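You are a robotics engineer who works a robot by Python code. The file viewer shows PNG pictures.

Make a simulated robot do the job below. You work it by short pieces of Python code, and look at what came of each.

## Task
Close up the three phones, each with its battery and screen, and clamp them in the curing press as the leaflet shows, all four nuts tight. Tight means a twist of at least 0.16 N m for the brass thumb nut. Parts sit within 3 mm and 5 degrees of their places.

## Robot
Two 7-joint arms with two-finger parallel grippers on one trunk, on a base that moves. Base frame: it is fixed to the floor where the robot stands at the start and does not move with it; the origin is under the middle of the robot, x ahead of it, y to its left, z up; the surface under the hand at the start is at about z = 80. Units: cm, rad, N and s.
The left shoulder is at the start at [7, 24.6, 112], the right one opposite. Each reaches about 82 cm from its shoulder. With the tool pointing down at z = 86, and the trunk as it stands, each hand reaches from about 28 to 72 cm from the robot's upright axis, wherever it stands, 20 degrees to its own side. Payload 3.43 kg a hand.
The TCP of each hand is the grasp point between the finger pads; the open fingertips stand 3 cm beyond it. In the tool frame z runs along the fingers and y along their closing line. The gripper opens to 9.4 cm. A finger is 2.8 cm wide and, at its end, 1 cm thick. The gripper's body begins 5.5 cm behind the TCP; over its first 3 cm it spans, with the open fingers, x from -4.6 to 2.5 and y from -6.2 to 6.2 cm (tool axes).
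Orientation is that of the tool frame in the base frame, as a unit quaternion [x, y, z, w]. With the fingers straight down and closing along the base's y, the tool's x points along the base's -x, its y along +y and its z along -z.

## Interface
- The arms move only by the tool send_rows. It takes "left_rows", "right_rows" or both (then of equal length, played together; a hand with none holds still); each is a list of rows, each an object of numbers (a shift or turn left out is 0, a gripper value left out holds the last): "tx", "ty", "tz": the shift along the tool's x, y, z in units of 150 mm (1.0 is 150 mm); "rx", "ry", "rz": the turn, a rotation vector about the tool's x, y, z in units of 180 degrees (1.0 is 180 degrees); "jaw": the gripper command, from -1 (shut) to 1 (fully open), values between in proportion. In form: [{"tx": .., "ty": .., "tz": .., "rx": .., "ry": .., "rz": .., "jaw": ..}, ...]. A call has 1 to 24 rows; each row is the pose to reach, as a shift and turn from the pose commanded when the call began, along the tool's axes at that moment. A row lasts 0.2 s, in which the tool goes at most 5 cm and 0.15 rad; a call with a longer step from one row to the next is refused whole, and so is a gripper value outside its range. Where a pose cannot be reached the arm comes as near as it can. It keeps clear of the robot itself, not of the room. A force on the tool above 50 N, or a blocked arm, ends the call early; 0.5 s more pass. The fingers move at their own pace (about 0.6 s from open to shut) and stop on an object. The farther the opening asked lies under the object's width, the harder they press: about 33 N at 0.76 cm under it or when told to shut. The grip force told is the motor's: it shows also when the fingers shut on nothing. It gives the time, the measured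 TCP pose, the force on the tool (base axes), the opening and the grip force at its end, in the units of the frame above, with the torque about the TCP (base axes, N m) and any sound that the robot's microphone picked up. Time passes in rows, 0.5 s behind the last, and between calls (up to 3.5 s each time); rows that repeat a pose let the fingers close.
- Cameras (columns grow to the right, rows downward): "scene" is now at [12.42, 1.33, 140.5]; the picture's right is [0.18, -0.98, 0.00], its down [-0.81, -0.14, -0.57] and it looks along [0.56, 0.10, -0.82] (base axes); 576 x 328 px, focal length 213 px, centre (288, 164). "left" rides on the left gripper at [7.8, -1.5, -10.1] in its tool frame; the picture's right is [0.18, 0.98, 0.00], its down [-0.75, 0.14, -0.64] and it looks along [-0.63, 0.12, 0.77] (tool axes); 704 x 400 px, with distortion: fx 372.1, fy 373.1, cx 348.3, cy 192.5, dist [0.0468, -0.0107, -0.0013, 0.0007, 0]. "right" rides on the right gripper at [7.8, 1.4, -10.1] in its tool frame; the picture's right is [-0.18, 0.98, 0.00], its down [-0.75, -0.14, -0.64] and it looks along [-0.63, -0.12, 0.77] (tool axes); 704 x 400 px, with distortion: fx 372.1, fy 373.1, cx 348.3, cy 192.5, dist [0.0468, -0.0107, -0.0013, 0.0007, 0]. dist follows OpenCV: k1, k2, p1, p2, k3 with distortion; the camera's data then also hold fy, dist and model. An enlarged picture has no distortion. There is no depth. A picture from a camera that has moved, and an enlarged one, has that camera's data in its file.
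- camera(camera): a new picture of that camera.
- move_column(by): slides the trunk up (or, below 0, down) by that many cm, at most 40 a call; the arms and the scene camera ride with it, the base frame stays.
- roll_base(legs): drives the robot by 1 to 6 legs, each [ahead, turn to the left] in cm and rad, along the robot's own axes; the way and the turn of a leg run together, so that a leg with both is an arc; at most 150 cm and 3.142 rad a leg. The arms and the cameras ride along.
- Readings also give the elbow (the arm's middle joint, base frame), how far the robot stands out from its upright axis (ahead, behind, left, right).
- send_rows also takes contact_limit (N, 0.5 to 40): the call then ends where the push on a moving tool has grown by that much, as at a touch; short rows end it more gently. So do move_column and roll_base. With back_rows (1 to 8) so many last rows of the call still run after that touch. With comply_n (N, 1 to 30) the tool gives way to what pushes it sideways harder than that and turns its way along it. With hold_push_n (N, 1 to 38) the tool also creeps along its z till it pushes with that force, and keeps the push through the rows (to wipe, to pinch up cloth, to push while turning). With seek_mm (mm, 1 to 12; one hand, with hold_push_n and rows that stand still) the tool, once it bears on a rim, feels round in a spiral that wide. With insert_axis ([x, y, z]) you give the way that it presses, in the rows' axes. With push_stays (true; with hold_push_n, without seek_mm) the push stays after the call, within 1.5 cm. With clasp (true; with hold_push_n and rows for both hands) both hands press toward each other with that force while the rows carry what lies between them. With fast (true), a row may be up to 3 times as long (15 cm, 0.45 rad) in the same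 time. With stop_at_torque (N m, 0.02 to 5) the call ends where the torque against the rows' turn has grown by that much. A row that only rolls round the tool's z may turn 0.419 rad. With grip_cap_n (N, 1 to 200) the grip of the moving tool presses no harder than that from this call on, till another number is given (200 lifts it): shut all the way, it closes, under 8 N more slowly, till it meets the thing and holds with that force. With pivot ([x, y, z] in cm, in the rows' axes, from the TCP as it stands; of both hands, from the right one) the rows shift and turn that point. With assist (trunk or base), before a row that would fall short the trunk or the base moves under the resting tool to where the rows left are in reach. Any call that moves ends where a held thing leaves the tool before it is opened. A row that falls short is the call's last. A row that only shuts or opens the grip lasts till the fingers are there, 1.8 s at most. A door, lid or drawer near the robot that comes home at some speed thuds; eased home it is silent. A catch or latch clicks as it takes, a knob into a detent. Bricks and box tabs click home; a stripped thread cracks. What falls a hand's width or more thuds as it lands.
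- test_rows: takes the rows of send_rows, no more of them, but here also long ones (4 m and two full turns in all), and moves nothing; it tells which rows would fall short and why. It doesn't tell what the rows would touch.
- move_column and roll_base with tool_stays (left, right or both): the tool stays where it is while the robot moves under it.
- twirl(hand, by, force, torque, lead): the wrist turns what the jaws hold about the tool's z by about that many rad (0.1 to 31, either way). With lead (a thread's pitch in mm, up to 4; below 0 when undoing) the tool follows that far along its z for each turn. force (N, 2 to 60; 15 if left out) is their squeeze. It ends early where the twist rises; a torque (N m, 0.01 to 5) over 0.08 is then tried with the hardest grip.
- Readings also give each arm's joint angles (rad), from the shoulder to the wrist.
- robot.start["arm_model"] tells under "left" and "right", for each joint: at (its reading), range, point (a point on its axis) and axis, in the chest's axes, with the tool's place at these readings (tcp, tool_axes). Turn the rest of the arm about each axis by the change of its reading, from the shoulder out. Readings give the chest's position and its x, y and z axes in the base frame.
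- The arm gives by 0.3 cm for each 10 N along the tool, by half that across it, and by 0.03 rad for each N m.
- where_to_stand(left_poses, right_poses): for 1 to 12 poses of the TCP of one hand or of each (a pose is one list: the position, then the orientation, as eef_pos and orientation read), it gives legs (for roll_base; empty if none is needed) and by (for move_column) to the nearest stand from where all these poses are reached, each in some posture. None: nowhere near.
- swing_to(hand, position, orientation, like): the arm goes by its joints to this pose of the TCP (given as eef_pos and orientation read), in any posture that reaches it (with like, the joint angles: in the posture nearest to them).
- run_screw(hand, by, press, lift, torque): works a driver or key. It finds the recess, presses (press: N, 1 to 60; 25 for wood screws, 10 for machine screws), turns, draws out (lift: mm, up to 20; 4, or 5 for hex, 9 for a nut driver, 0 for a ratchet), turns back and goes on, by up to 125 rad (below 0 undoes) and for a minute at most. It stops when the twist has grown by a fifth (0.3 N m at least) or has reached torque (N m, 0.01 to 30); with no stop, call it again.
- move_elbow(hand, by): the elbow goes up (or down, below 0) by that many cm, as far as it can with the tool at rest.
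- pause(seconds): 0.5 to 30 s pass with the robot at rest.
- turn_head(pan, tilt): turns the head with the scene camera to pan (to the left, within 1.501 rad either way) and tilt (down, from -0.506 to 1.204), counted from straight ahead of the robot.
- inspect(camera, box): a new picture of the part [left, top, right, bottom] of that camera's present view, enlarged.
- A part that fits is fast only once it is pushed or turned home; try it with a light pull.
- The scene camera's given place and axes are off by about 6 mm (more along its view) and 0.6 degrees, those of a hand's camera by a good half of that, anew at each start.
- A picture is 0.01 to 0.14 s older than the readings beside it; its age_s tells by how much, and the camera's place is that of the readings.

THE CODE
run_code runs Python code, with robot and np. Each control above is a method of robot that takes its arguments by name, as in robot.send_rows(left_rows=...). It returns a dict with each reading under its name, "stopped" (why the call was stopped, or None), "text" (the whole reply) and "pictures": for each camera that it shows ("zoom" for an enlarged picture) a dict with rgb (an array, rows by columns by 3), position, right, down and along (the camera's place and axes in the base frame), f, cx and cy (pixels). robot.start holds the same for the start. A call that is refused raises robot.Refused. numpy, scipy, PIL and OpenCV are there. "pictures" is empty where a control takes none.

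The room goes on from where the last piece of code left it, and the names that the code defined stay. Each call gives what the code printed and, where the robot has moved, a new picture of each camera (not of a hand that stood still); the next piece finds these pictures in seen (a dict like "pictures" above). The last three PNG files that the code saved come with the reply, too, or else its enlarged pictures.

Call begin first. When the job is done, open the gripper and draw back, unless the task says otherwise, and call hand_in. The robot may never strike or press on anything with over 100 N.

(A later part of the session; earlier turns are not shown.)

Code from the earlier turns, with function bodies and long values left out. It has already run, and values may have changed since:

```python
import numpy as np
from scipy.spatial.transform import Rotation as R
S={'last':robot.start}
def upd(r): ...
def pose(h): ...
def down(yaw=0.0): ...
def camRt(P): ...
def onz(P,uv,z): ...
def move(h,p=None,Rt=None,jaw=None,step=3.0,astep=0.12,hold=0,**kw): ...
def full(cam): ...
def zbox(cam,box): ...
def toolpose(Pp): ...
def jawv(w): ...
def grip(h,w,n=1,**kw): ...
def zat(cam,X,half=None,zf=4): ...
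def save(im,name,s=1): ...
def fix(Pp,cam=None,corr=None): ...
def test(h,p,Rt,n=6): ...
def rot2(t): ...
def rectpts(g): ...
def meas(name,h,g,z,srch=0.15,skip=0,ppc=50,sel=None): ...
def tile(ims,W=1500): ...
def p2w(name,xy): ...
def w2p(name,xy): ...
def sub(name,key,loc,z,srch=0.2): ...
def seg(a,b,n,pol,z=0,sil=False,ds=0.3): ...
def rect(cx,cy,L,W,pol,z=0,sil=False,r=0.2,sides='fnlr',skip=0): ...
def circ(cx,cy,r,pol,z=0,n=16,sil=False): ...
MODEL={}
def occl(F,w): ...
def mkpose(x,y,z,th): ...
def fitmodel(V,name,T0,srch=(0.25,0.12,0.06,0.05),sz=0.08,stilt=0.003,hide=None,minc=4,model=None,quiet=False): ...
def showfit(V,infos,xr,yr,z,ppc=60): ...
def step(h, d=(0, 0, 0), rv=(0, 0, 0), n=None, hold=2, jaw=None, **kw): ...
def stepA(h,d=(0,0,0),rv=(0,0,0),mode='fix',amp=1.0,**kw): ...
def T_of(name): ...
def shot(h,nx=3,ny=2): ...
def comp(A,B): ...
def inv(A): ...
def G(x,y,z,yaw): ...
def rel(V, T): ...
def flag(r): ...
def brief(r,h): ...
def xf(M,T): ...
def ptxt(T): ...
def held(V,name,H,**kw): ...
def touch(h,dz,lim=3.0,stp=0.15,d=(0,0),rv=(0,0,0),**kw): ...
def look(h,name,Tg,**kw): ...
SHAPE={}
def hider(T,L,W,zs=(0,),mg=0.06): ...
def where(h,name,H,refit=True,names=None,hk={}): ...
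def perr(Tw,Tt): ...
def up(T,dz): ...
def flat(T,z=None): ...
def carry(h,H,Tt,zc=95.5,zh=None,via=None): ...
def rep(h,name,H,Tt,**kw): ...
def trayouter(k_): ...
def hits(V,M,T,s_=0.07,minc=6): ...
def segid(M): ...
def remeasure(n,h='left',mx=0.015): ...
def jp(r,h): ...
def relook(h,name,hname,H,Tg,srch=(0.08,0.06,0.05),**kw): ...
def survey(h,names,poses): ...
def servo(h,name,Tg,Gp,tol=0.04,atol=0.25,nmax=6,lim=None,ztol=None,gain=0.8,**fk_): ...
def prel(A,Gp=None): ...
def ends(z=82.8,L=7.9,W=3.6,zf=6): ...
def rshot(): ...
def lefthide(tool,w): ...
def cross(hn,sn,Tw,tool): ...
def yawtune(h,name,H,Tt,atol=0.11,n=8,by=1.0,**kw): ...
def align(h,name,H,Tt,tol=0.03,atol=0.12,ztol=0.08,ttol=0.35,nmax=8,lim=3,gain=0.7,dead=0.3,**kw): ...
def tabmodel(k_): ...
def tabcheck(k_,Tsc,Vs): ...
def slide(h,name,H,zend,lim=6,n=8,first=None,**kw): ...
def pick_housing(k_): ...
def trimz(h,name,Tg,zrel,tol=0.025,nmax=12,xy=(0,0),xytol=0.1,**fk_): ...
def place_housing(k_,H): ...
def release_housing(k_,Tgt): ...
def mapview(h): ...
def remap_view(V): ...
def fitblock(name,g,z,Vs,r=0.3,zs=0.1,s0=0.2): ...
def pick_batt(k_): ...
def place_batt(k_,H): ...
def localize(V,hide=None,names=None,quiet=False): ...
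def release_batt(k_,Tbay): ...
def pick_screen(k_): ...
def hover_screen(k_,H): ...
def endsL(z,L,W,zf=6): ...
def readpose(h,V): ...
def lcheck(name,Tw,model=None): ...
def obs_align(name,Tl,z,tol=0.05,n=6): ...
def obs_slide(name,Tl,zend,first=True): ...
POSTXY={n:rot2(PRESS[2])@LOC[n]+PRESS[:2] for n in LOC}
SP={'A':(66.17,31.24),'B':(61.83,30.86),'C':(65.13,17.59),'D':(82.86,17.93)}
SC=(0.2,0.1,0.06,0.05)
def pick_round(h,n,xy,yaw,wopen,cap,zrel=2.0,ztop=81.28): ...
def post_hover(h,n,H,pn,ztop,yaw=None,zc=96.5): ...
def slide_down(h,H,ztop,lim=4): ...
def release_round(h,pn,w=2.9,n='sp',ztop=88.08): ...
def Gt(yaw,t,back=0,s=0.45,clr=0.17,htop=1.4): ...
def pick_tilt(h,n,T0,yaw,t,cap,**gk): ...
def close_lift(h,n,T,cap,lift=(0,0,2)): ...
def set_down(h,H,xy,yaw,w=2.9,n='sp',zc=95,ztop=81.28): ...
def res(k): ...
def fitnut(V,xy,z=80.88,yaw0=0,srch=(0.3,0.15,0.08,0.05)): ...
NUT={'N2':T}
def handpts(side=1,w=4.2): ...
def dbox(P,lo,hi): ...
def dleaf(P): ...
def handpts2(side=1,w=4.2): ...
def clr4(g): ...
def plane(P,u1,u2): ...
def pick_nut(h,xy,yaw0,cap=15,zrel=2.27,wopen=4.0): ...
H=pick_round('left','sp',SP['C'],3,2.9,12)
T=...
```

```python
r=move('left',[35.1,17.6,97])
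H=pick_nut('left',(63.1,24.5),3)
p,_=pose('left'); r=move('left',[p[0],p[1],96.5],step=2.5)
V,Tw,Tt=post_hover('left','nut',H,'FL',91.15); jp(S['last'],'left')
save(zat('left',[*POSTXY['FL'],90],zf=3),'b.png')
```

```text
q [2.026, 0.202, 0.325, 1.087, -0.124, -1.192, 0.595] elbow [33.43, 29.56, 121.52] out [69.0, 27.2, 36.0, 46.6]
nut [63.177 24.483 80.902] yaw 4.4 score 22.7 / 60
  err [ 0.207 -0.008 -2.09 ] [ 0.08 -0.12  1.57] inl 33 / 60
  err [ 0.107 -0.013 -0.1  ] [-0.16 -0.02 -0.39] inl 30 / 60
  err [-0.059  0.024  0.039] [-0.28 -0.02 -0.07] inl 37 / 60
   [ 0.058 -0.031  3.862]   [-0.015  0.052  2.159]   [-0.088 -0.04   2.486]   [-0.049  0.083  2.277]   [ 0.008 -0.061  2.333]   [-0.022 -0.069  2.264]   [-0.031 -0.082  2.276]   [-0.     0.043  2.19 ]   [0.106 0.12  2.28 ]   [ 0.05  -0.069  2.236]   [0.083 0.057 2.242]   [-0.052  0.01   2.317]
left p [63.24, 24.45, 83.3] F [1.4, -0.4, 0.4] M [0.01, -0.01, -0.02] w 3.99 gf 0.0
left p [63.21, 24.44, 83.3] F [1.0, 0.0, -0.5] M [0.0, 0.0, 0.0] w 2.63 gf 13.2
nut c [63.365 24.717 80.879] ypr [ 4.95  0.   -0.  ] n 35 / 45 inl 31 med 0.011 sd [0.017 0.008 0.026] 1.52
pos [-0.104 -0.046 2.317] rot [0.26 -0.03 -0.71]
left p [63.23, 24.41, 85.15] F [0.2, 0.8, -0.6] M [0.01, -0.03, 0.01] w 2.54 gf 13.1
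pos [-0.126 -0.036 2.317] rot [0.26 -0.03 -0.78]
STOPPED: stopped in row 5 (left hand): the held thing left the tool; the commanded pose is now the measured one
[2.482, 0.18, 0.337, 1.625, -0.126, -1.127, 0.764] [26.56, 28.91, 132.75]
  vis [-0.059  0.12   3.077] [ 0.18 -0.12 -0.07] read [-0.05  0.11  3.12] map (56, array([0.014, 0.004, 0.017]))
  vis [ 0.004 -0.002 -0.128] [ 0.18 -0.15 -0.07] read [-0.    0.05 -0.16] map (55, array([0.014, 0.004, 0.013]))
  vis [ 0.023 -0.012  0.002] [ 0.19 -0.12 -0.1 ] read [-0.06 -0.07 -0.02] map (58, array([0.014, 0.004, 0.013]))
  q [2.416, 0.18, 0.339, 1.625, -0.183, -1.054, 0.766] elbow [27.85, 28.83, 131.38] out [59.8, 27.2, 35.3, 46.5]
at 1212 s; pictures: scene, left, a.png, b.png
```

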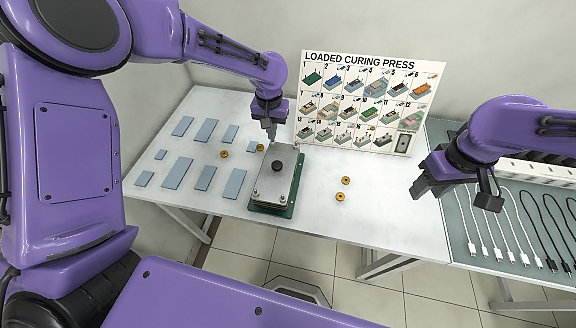

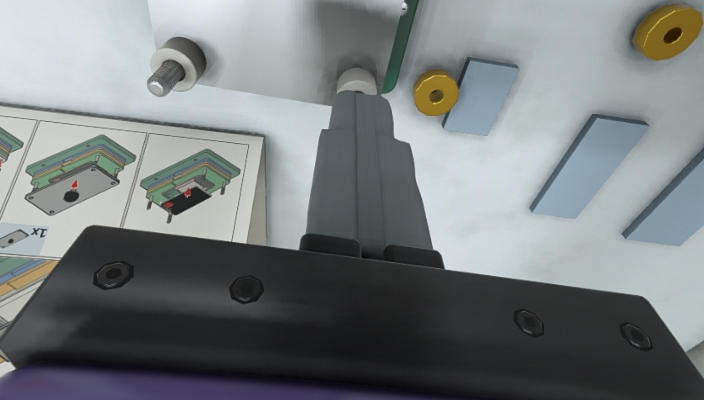

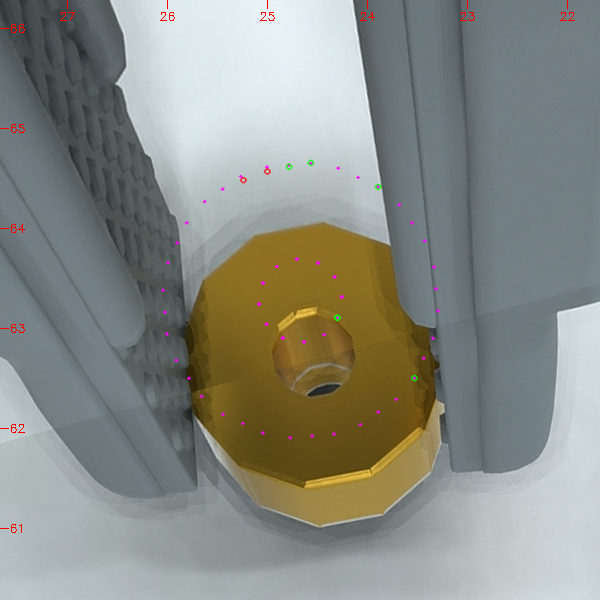

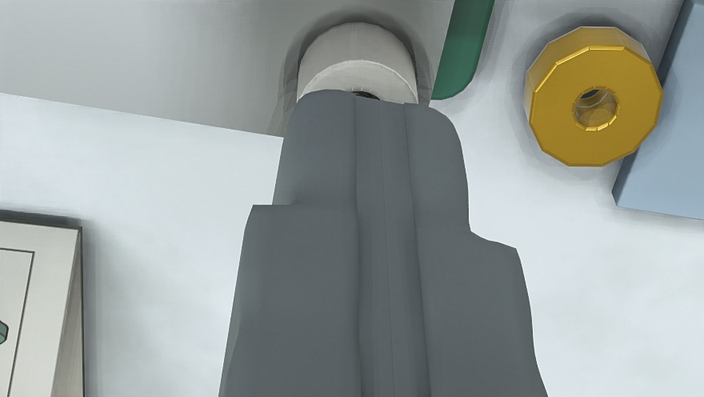

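```python
F=full('left'); print(onz(F,np.array((436,95.)),80.9))
r=move('left',[54,19,96.5],jaw=jawv(4.0))
r=move('left',[57,24.5,95]); r=move('left',[57.5,24.5,90],hold=1,contact_limit=4)
save(zat('left',[58,24,80.5],zf=2.5),'a.png',1.3)
save(zat('scene',[58,24,80.5],zf=6),'b.png',1.5)
```

```text
[55.68493426 24.27003276 80.9       ]
at 1217 s; pictures: scene, left, a.png, b.png
```

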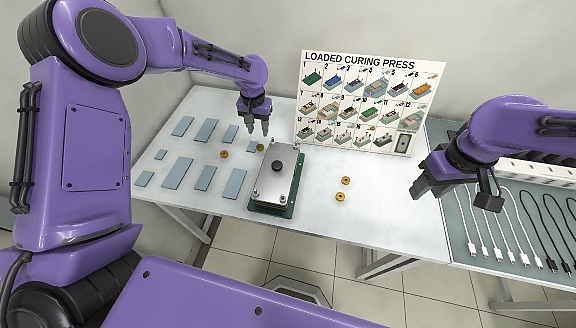

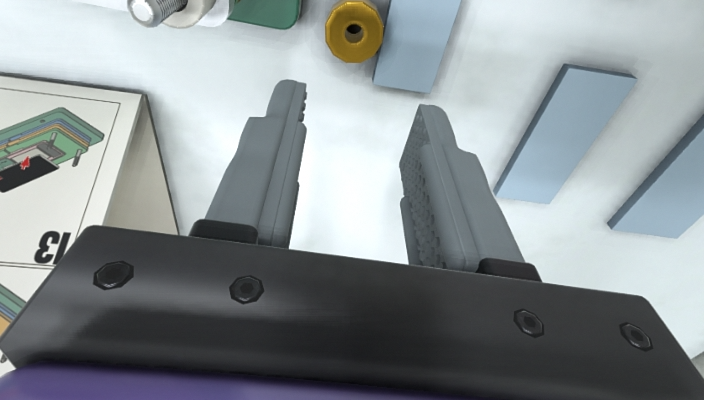

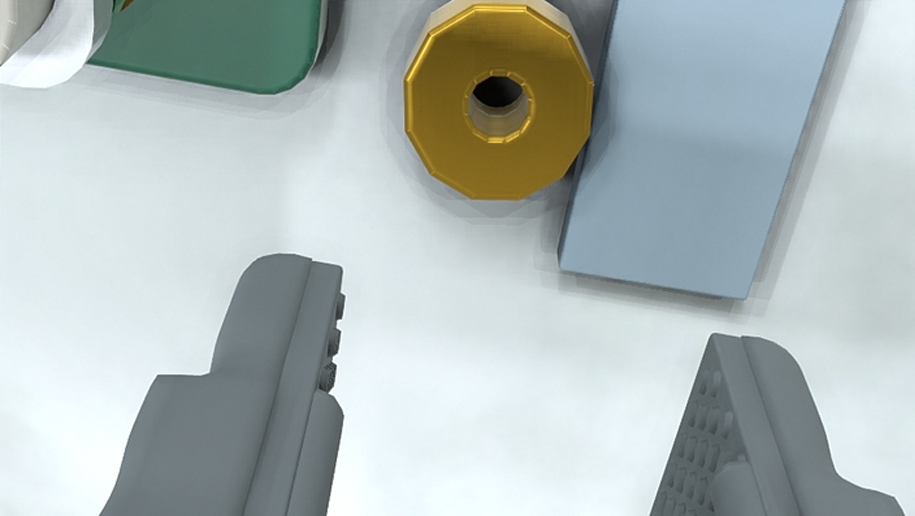

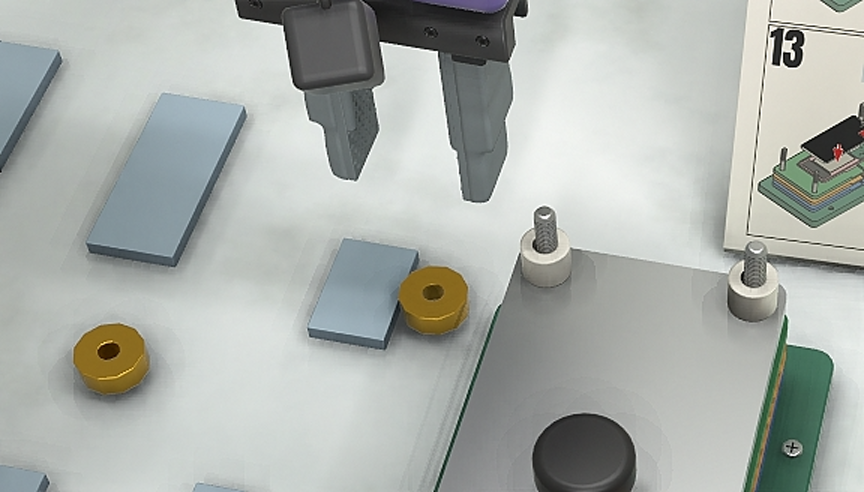

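```python
r=move('left',[55.7,25.0,88.5],hold=1,contact_limit=4)
V=shot('left'); T,info=fitnut(V,(55.6,24.1),srch=(0.45,0.25,0.12,0.06)); NUT['N1']=T
a=zat('left',T[0],zf=6)['rgb']
r=move('left',[49.77,36.2,88.5],hold=1,contact_limit=4)
b=zat('left',[49.77,35.5,80.9],zf=6)['rgb']
save(np.vstack([a,b]),'a.png',1.3)
```

```text
nut [55.776 24.269 80.894] yaw 3.3 score 18.1 / 59
at 1224 s; pictures: scene, left, a.png
```

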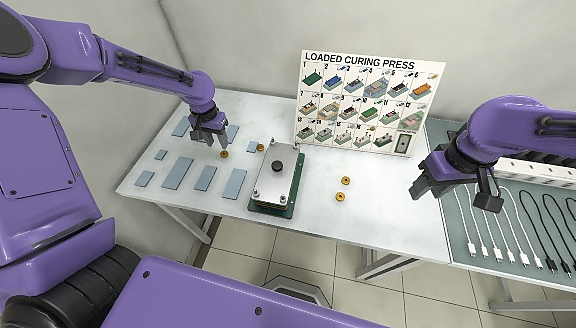

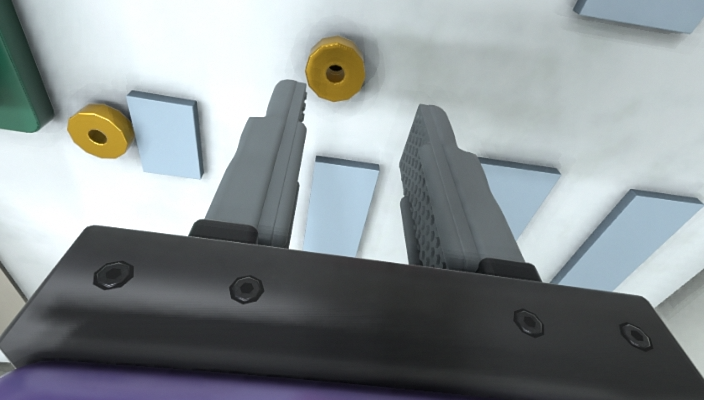

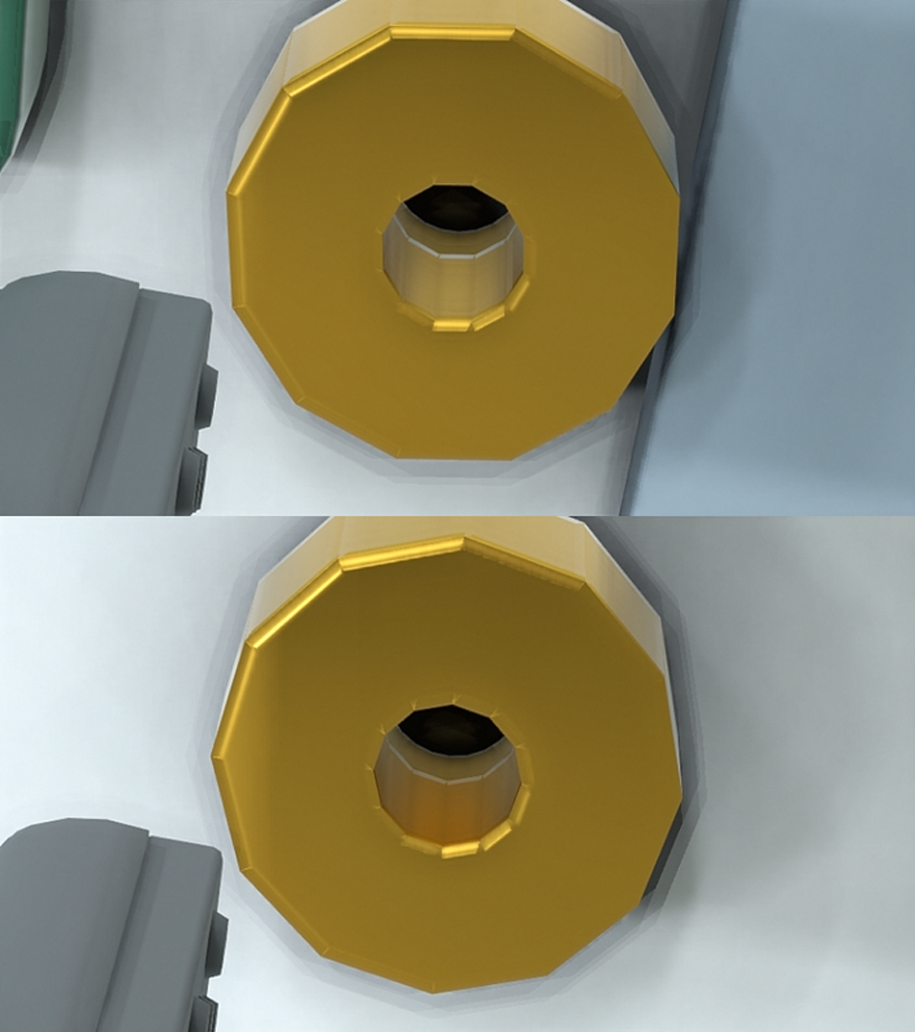

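```python
def seat_nut(h,xy,yaw0,wopen=4.0,off=(0,0)):
    V=shot(h); T,info=fitnut(V,xy,yaw0=yaw0,srch=(0.45,0.25,0.12,0.06))
    V,T,info=servo(h,'nut',mkpose(T[0][0],T[0][1],80.88,T[1].as_euler('ZYX',degrees=True)[0]),G(0,0,3.9,0),tol=0.1,atol=1.2,lim=3,srch=SC,sz=0.03,stilt=0.001)
    yw=T[1].as_euler('ZYX',degrees=True)[0]
    V,T,info=trimz(h,'nut',mkpose(T[0][0],T[0][1],80.88,yw),2.5,tol=0.15,xytol=0.06,srch=SC,sz=0.03,stilt=0.001,nmax=5)
    r=touch(h,0.7,lim=3,stp=0.05)
    V=shot(h); T,info=fitmodel(V,'nut',mkpose(T[0][0],T[0][1],80.88,yw),srch=SC,sz=0.03,stilt=0.001); print(prel(rel(V,T)))
    return T
r=move('left',[49.77,35.5,86.9],down(-7),hold=1,contact_limit=4)
T=seat_nut('left',(49.77,35.5),-7)
save(zat('left',T[0],zf=3),'a.png')
```

```text
nut [49.852 35.411 80.881] yaw -3.9 score 19.0 / 60
  err [ 0.079 -0.237 -2.218] [0.11 0.08 1.57] inl 36 / 60
  err [-0.003  0.1    0.074] [ 0.16 -0.01  0.44] inl 35 / 60
   [ 0.019 -0.098  3.822]   [-0.124  0.07   2.605]   [ 0.082 -0.061  2.505]   [0.083 0.032 2.467]   [ 0.004 -0.008  2.448]
STOPPED: stopped in row 13 (left hand): the force on the tool changed by as much as was asked; the commanded pose now l
left p [50.02, 35.35, 82.97] F [0.3, 0.7, -0.1] M [0.03, 0.01, 0.01] w 4.0 gf 0.2
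nut c [49.963 35.431 80.892] ypr [-5.79 -0.    0.  ] n 48 / 60 inl 35 med 0.015 sd [0.018 0.007 0.026] 1.53
pos [-0.041 0.013 2.165] rot [-0.17 -0.03 0.41]
at 1233 s; pictures: scene, left, a.png
```

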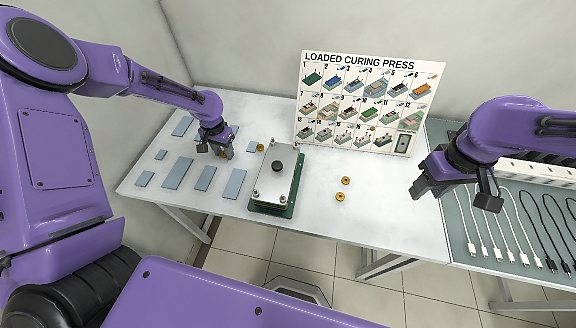

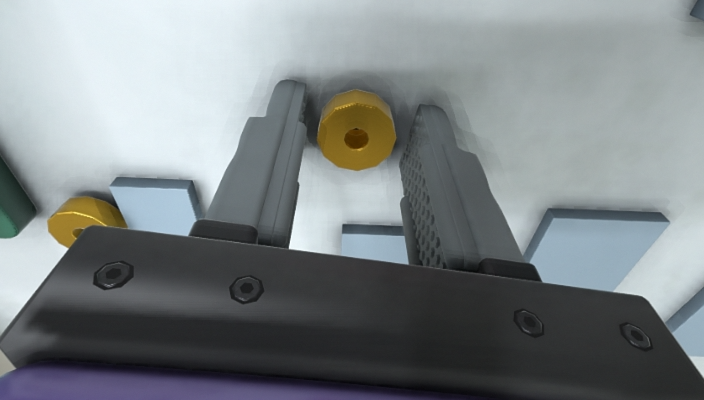

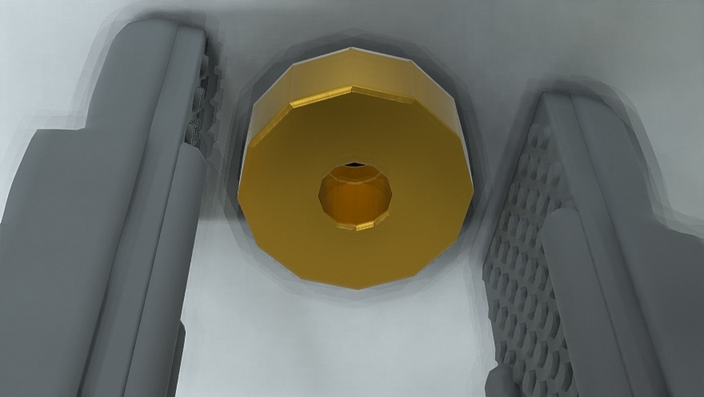

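```python
r=grip('left',0,2,grip_cap_n=15); r=grip('left',0,2,grip_cap_n=200); r=grip('left',0,2); brief(r,'left')
V=shot('left'); T,info=fitmodel(V,'nut',mkpose(T[0][0],T[0][1],80.88,-6),srch=SC,sz=0.03,stilt=0.001); H=inv(rel(V,T)); print(prel(inv(H)))
box=[270,70,446,170+20]
ims=[zbox('left',[268,80,444,180])['rgb']]
r=step('left',(0,0,0.5),n=3,hold=2); brief(r,'left'); ims.append(zbox('left',[268,80,444,180])['rgb'])
r=upd(robot.pause(seconds=3)); brief(r,'left'); ims.append(zbox('left',[268,80,444,180])['rgb'])
r=upd(robot.pause(seconds=6)); brief(r,'left'); ims.append(zbox('left',[268,80,444,180])['rgb'])
save(np.vstack([np.hstack(ims[:2]),np.hstack(ims[2:])]),'a.png')
```

```text
left p [50.05, 35.33, 82.96] F [-0.6, 0.8, 0.1] M [0.03, -0.03, 0.02] w 2.62 gf 31.7
nut c [49.997 35.53  80.892] ypr [-6.42 -0.   -0.  ] n 36 / 45 inl 32 med 0.009 sd [0.017 0.007 0.026] 1.58
pos [0.012 -0.046 2.127] rot [-0.07 -0.03 1.10]
left p [50.06, 35.5, 83.49] F [-1.3, -0.5, -0.5] M [-0.01, -0.04, 0.0] w 2.62 gf 31.8
left p [50.05, 35.51, 83.48] F [0.0, 0.5, 0.5] M [0.01, 0.01, 0.04] w 2.62 gf 31.8
left p [50.05, 35.51, 83.48] F [0.4, -0.6, -0.2] M [0.0, 0.0, -0.03] w 2.62 gf 31.1
at 1246 s; pictures: scene, left, a.png
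```

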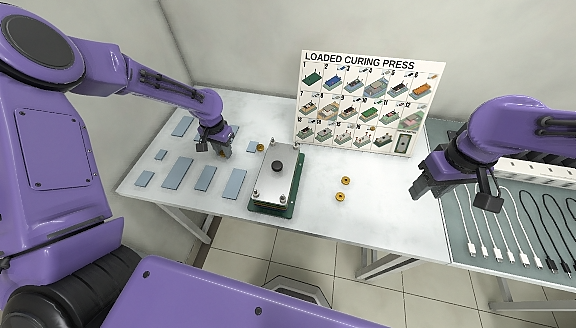

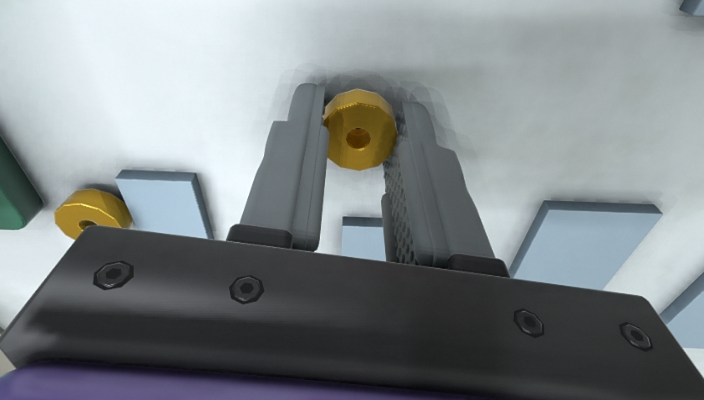

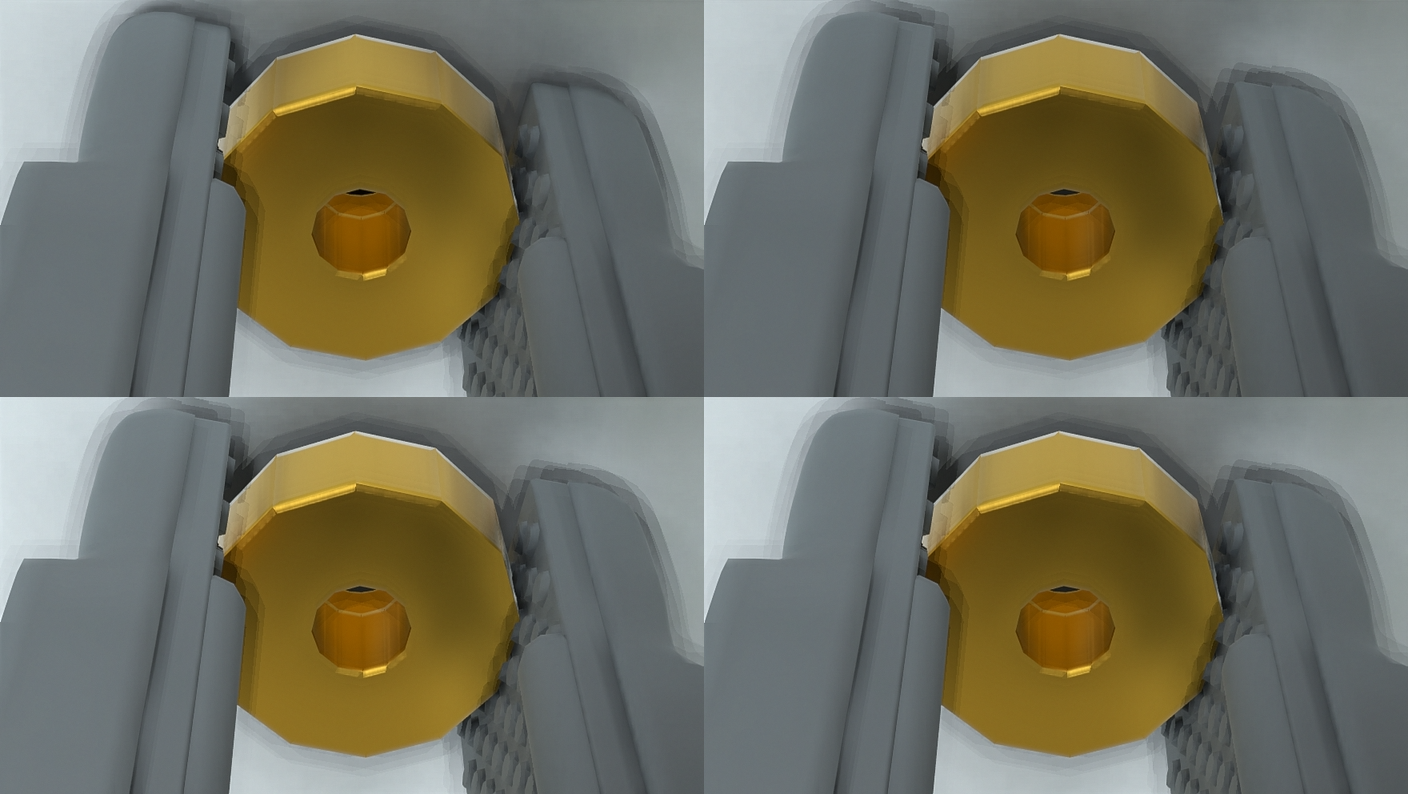

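```python
Rg=down(75)*R.from_euler('y',-48,degrees=True); f=np.array([np.cos(np.radians(75)),np.sin(np.radians(75)),0])
pt=np.array([50.2,-6.3,0])-5.5*f; pt[2]=85.0
P=Rg.apply(handpts2())+pt; print(P[:,2].min(), (Rg.apply([7.8,1.4,-10.1])+pt))
test('right',pt,Rg,12)
```

```text
81.89867497674636 [ 44.13073154 -23.54163362  85.96168949]
every row is in reach
at 1246 s; pictures: scene
```

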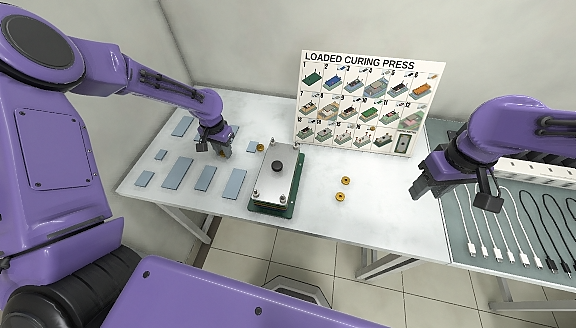

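```python
r=move('right',[pt[0],pt[1]-3,96],Rg,jaw=1,astep=0.11); jp(r,'right')
r=move('right',pt,Rg,step=1.5,hold=1,contact_limit=3); jp(r,'right')
a=zat('right',[50.25,-6.28,80.6],zf=6); b=zat('right',[43.8,-5.85,80.6],zf=6)
im=a['rgb'].copy()
save(np.vstack([a['rgb'],b['rgb']]),'a.png',1.3)
```

```text
q [2.157, 1.1, 0.813, 2.026, -0.574, -0.696, -0.756] elbow [20.72, -49.86, 118.53] out [55.8, 27.2, 45.7, 57.2]
  q [1.829, 0.941, 0.852, 1.922, -0.614, -0.421, -0.995] elbow [25.96, -46.69, 114.5] out [55.8, 27.2, 45.7, 54.6]
at 1254 s; pictures: scene, right, a.png
```

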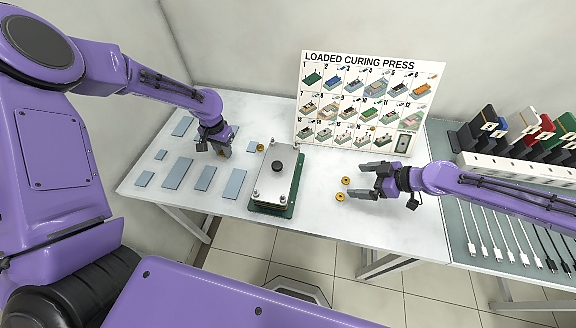

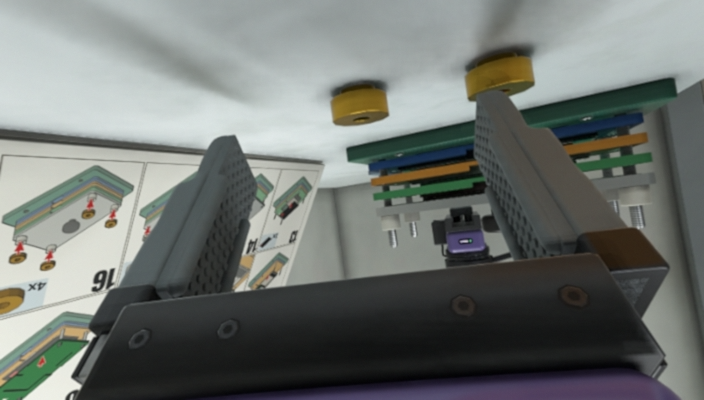

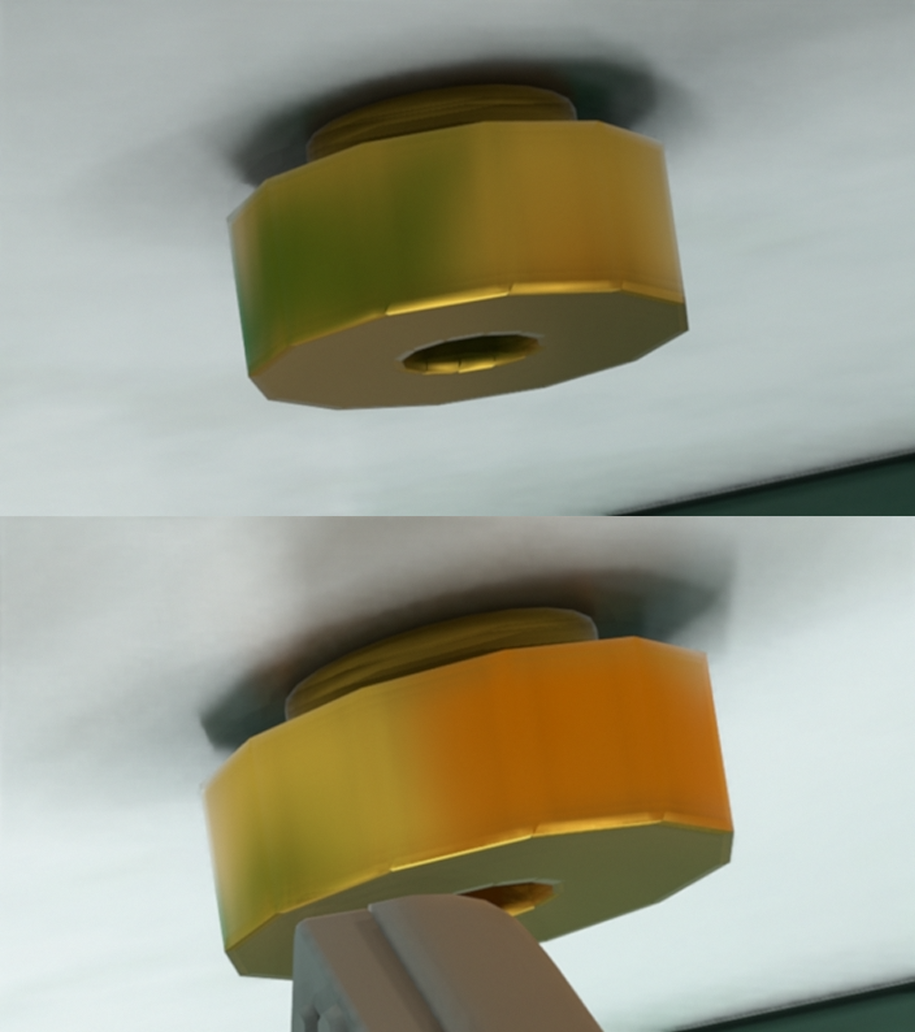

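```python
rows=[]
for k_ in range(12):
    a=np.radians(30*k_); n_=np.array([np.cos(a),np.sin(a)]); t_=np.array([-n_[1],n_[0]])
    for u in(-0.22,0,0.22): rows.append((*(1.335*n_+u*t_),0,*n_,0,0))
    rows.append((*(0.41*n_),0,*n_,0,0)); rows.append((*(0.41*n_),0,*n_,0,0))
MODEL['nut']=np.array(rows,float); SHAPE['nut']=(2.8,2.8,(0,-0.5,-1.0,-1.4))
fitnut.__defaults__=(81.28,0,(0.3,0.15,0.08,0.05))
r=move('right',[pt[0],pt[1]-3,96],step=2)
V=shot('left'); tp=toolpose(V['full']); Told=comp(tp,H); cam=camRt(fix(V['full']))[1]
c0=cam+(Told[0]-cam)*((Told[0][2]+0.39-cam[2])/(Told[0][2]-cam[2]))
T,info=fitmodel(V,'nut',(c0,Told[1]),srch=(0.1,0.06,0.05),sz=0.02,stilt=0.001); H=inv(rel(V,T)); print(prel(inv(H)))
c=T[0]; save(showfit(V,[info],(c[0]-2.2,c[0]+2.2),(c[1]-2.2,c[1]+2.2),c[2],160),'a.png')
```

```text
nut c [49.793 35.568 81.65 ] ypr [-6.8   0.04  0.  ] n 43 / 45 inl 28 med 0.013 sd [0.015 0.006 0.02 ] 1.79
pos [0.271 0.010 1.732] rot [-0.08 -0.03 1.43]
at 1255 s; pictures: scene, right, a.png
```

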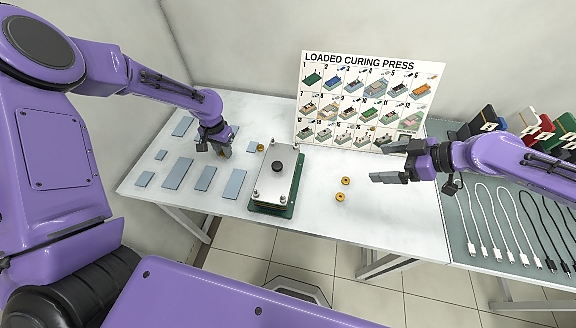

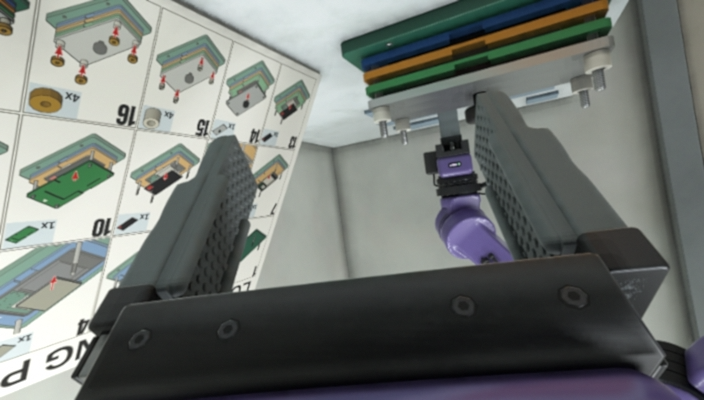

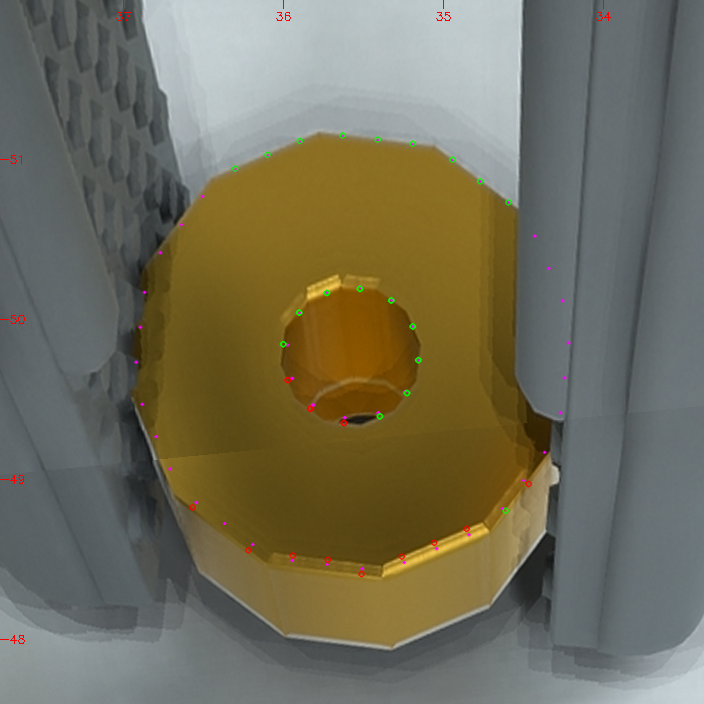

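```python
M_=MODEL['nut']; rr=np.hypot(M_[:,0],M_[:,1]); M_[rr<0.5,:2]*=0.42/0.41
def grab_nut(h,T,zrel=1.82):
    yw=T[1].as_euler('ZYX',degrees=True)[0]
    V,T,info=trimz(h,'nut',mkpose(T[0][0],T[0][1],81.28,yw),zrel,tol=0.07,xytol=0.05,srch=SC,sz=0.03,stilt=0.001,nmax=10)
    brief(S['last'],h)
    r=grip(h,0,2,grip_cap_n=15); r=grip(h,0,2,grip_cap_n=200); r=grip(h,0,2); brief(r,h)
    V=shot(h); T,info=fitmodel(V,'nut',mkpose(T[0][0],T[0][1],81.28,yw),srch=SC,sz=0.03,stilt=0.001); H=inv(rel(V,T)); print(prel(inv(H)))
    bx=[268,80,444,180]; a=zbox(h,bx)['rgb']
    r=step(h,(0,0,0.7),n=3,hold=2); r=upd(robot.pause(seconds=2)); brief(r,h); b=zbox(h,bx)['rgb']
    V=shot(h); T,H2,info=held(V,'nut',H,srch=(0.1,0.05),sz=0.02,stilt=0.001); print(prel(inv(H2)),'inl',(np.abs(info['e'])<0.025).sum())
    save(np.vstack([a,b]),'a.png'); return H2
r=touch('left',0.6,lim=3,stp=0.06); r=grip('left',3.8,3); r=step('left',(-0.25,0,0.15))
V=shot('left'); T,info=fitnut(V,(49.75,35.5),yaw0=-7)
H=grab_nut('left',T)
```

```text
left p [49.92, 35.43, 83.04] F [0.4, -0.3, -0.2] M [0.0, 0.0, -0.03] w 2.62 gf 31.5
nut [49.527 35.518 81.319] yaw -7.4 score 43.6 / 60
   [0.169 0.006 1.653]   [-0.136 -0.069  1.985]   [0.142 0.004 1.646]   [0.051 0.072 1.809]   [-0.06   0.03   1.877]   [-0.185 -0.125  2.096]STOPPED: stopped in row 3 (left hand): the force on the tool changed by as much as was asked; the commanded pose now li

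left p [49.66, 35.44, 83.03] F [-0.3, 0.8, 1.1] M [0.03, -0.06, 0.03] w 3.83 gf 0.1
left p [49.68, 35.43, 83.03] F [-1.0, 0.2, 0.1] M [-0.02, -0.03, 0.0] w 2.62 gf 31.6
nut c [49.683 35.245 81.281] ypr [-7.13 -0.   -0.  ] n 15 / 44 inl 12 med 0.011 sd [0.021 0.014 0.028] 2.37
pos [-0.177 0.247 1.622] rot [0.03 -0.04 1.76]
left p [49.65, 35.48, 83.66] F [-0.5, -0.7, -1.0] M [0.03, 0.0, 0.0] w 2.62 gf 31.4
pos [-0.188 0.251 1.623] rot [0.03 -0.04 1.52] inl 16
at 1270 s; pictures: scene, a.png
```

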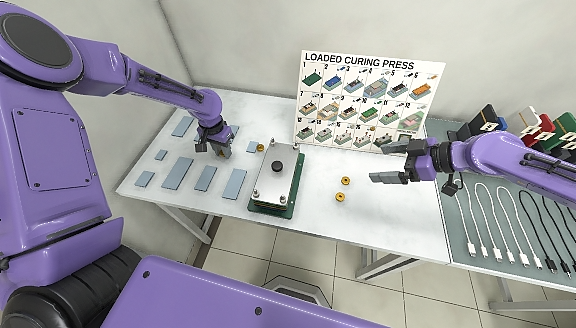

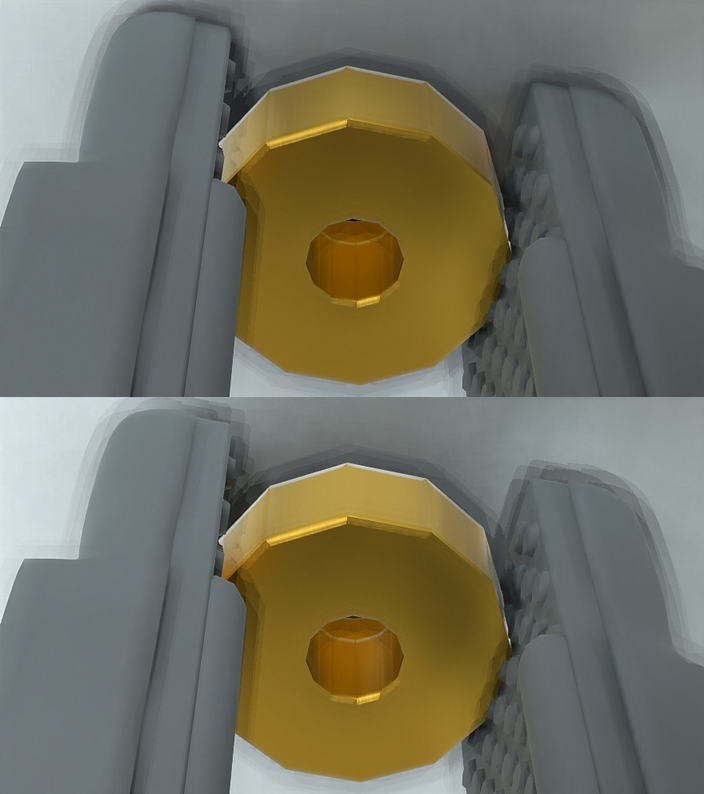

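```python
def heldnut(h,zrel=1.77,show='a.png'):
    V=shot(h); best=None
    for dx in(-0.2,0,0.2):
        H0=inv(G(dx,0,zrel,0))
        T,H1,info=held(V,'nut',H0,srch=(0.15,0.08,0.05),sz=0.03,stilt=0.001)
        if info is None: continue
        sc=np.exp(-(info['e']/0.015)**2).sum()
        if best is None or sc>best[0]: best=(sc,T,H1,info)
    sc,T,H1,info=best; print('held',prel(inv(H1)),'score',round(sc,1),'/',info['ok'].sum())
    c=T[0]; save(showfit(V,[info],(c[0]-2.2,c[0]+2.2),(c[1]-2.2,c[1]+2.2),c[2],140),show); return H1
H=heldnut('left')
```

```text
held pos [-0.032 -0.008 1.755] rot [0.00 0.00 -1.11] score 23.5 / 44
at 1270 s; pictures: a.png
```

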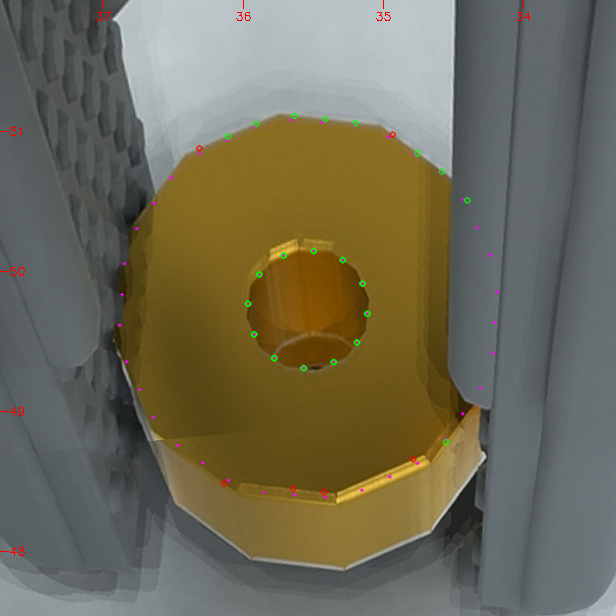

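```python
r=move('right',[49,-9.5,91],step=2)
p,_=pose('left'); r=move('left',[p[0],p[1],88],step=1.2); brief(r,'left')
if r['stopped'] or r['left_gripper_width']<2.58: raise SystemExit('slip')
r=move('left',[p[0],p[1],95],step=1.5); brief(r,'left'); H=heldnut('left')
V,Tw,Tt=post_hover('left','nut',H,'FL',91.55,zc=95); jp(S['last'],'left'); brief(S['last'],'left')
save(zat('left',[*POSTXY['FL'],90],zf=3),'b.png')
save(zat('right',[*POSTXY['FL'],89.5],zf=6)['rgb'][::-1,::-1].copy(),'c.png',1.3)
```

```text
left p [49.65, 35.68, 88.02] F [0.2, -0.1, -0.5] M [0.01, -0.02, 0.0] w 2.62 gf 31.6
left p [49.54, 35.29, 95.09] F [0.0, 0.2, -0.6] M [0.02, 0.02, -0.01] w 2.62 gf 31.8
held pos [-0.055 -0.020 1.761] rot [-0.00 0.00 0.59] score 18.4 / 44
[2.443, 0.148, 0.311, 1.611, -0.096, -1.082, 0.738] [27.63, 28.08, 132.14]
  vis [ 0.056 -0.151  1.579] [-0.09  0.31 -0.33] read [ 0.   -0.07  1.58] map (51, array([0.019, 0.005, 0.016]))
  vis [-0.023  0.048 -0.019] [-0.07  0.39 -0.33] read [-0.09  0.03  0.  ] map (50, array([0.016, 0.004, 0.013]))
  vis [ 0.115 -0.031 -0.055] [-0.09  0.37 -0.29] read [ 0.1  -0.14 -0.05] map (50, array([0.017, 0.004, 0.015]))
  vis [0.007 0.044 0.023] [-0.1   0.36 -0.3 ] read [0.06 0.05 0.12] map (49, array([0.017, 0.004, 0.014]))
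  vis [0.004 0.04  0.017] [-0.1   0.36 -0.31] read [0.06 0.05 0.12] map (50, array([0.017, 0.004, 0.014]))
  vis [ 0.042 -0.066  0.088] [-0.1   0.31 -0.27] read [-0.04 -0.12  0.1 ] map (48, array([0.017, 0.004, 0.015]))
  vis [-0.07   0.012 -0.057] [-0.07  0.36 -0.33] read [-0.08 -0.03 -0.01] map (48, array([0.018, 0.004, 0.013]))
  vis [0.069 0.028 0.007] [-0.1   0.33 -0.28] read [-0.   -0.02 -0.02] map (51, array([0.017, 0.004, 0.014]))
  q [2.416, 0.145, 0.3, 1.613, -0.112, -1.04, 0.724] elbow [27.93, 27.94, 130.99] out [60.1, 27.2, 34.2, 54.2]
left p [53.85, 18.42, 93.34] F [0.0, -0.6, -0.5] M [-0.02, 0.05, -0.02] w 2.62 gf 31.7
at 1283 s; pictures: scene, right, left, a.png, b.png, c.png
```

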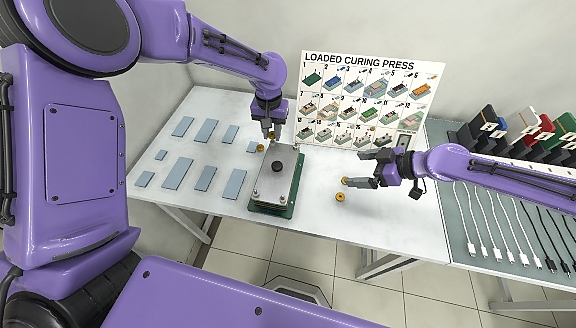

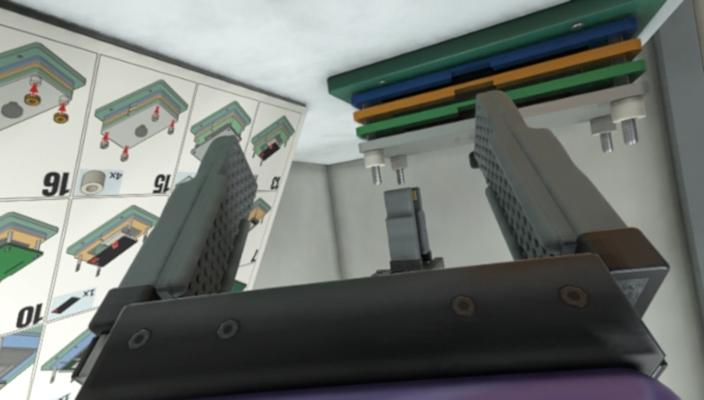

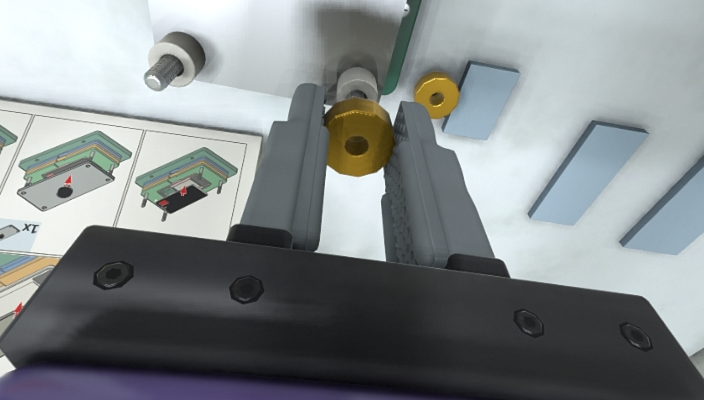

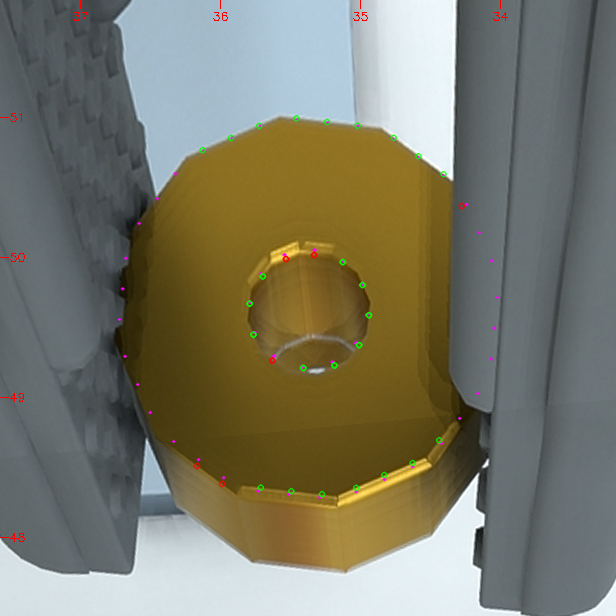

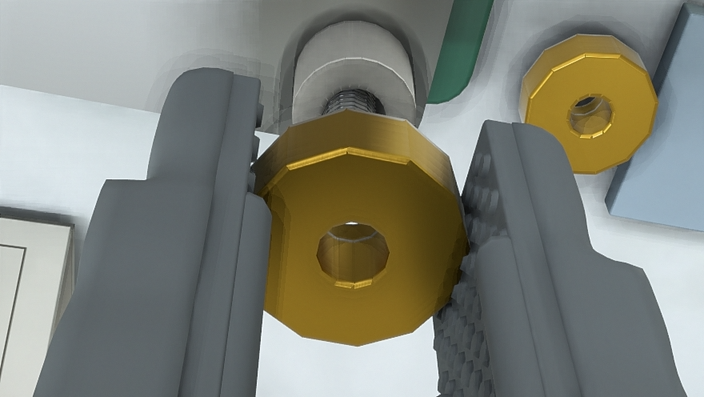

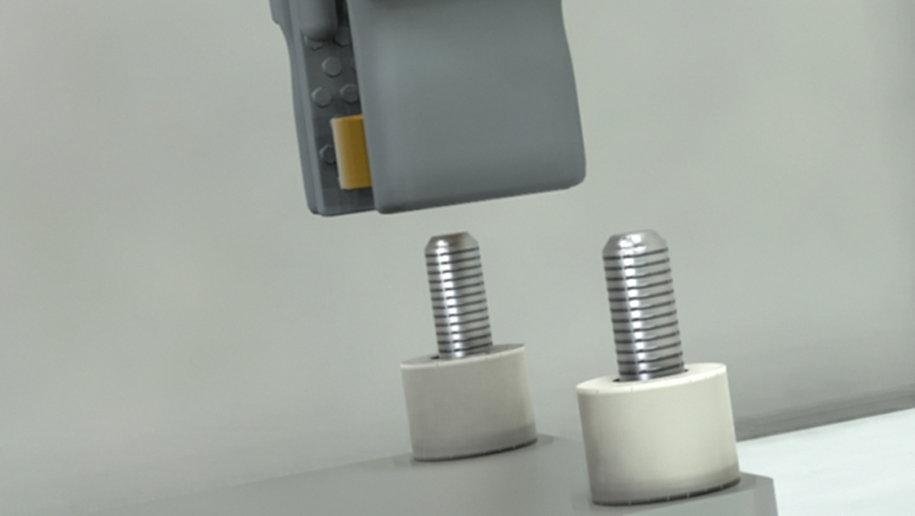

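```python
r=touch('left',1.2,lim=3,stp=0.06,d=(-0.03,-0.02)); print('nut top',comp(pose('left'),H)[0])
def side(pn,name='c.png',z=89.3): save(zat('right',[*POSTXY[pn],z],zf=6)['rgb'][::-1,::-1].copy(),name,1.3)
save(zat('left',[*POSTXY['FL'],90],zf=3),'b.png'); side('FL')
```

```text
left p [53.85, 18.38, 92.29] F [-0.2, 0.0, -0.9] M [-0.01, 0.03, 0.0] w 2.5 gf 28.4
nut top [53.89362491 18.39862258 90.52907066]
at 1287 s; pictures: scene, left, b.png, c.png
```

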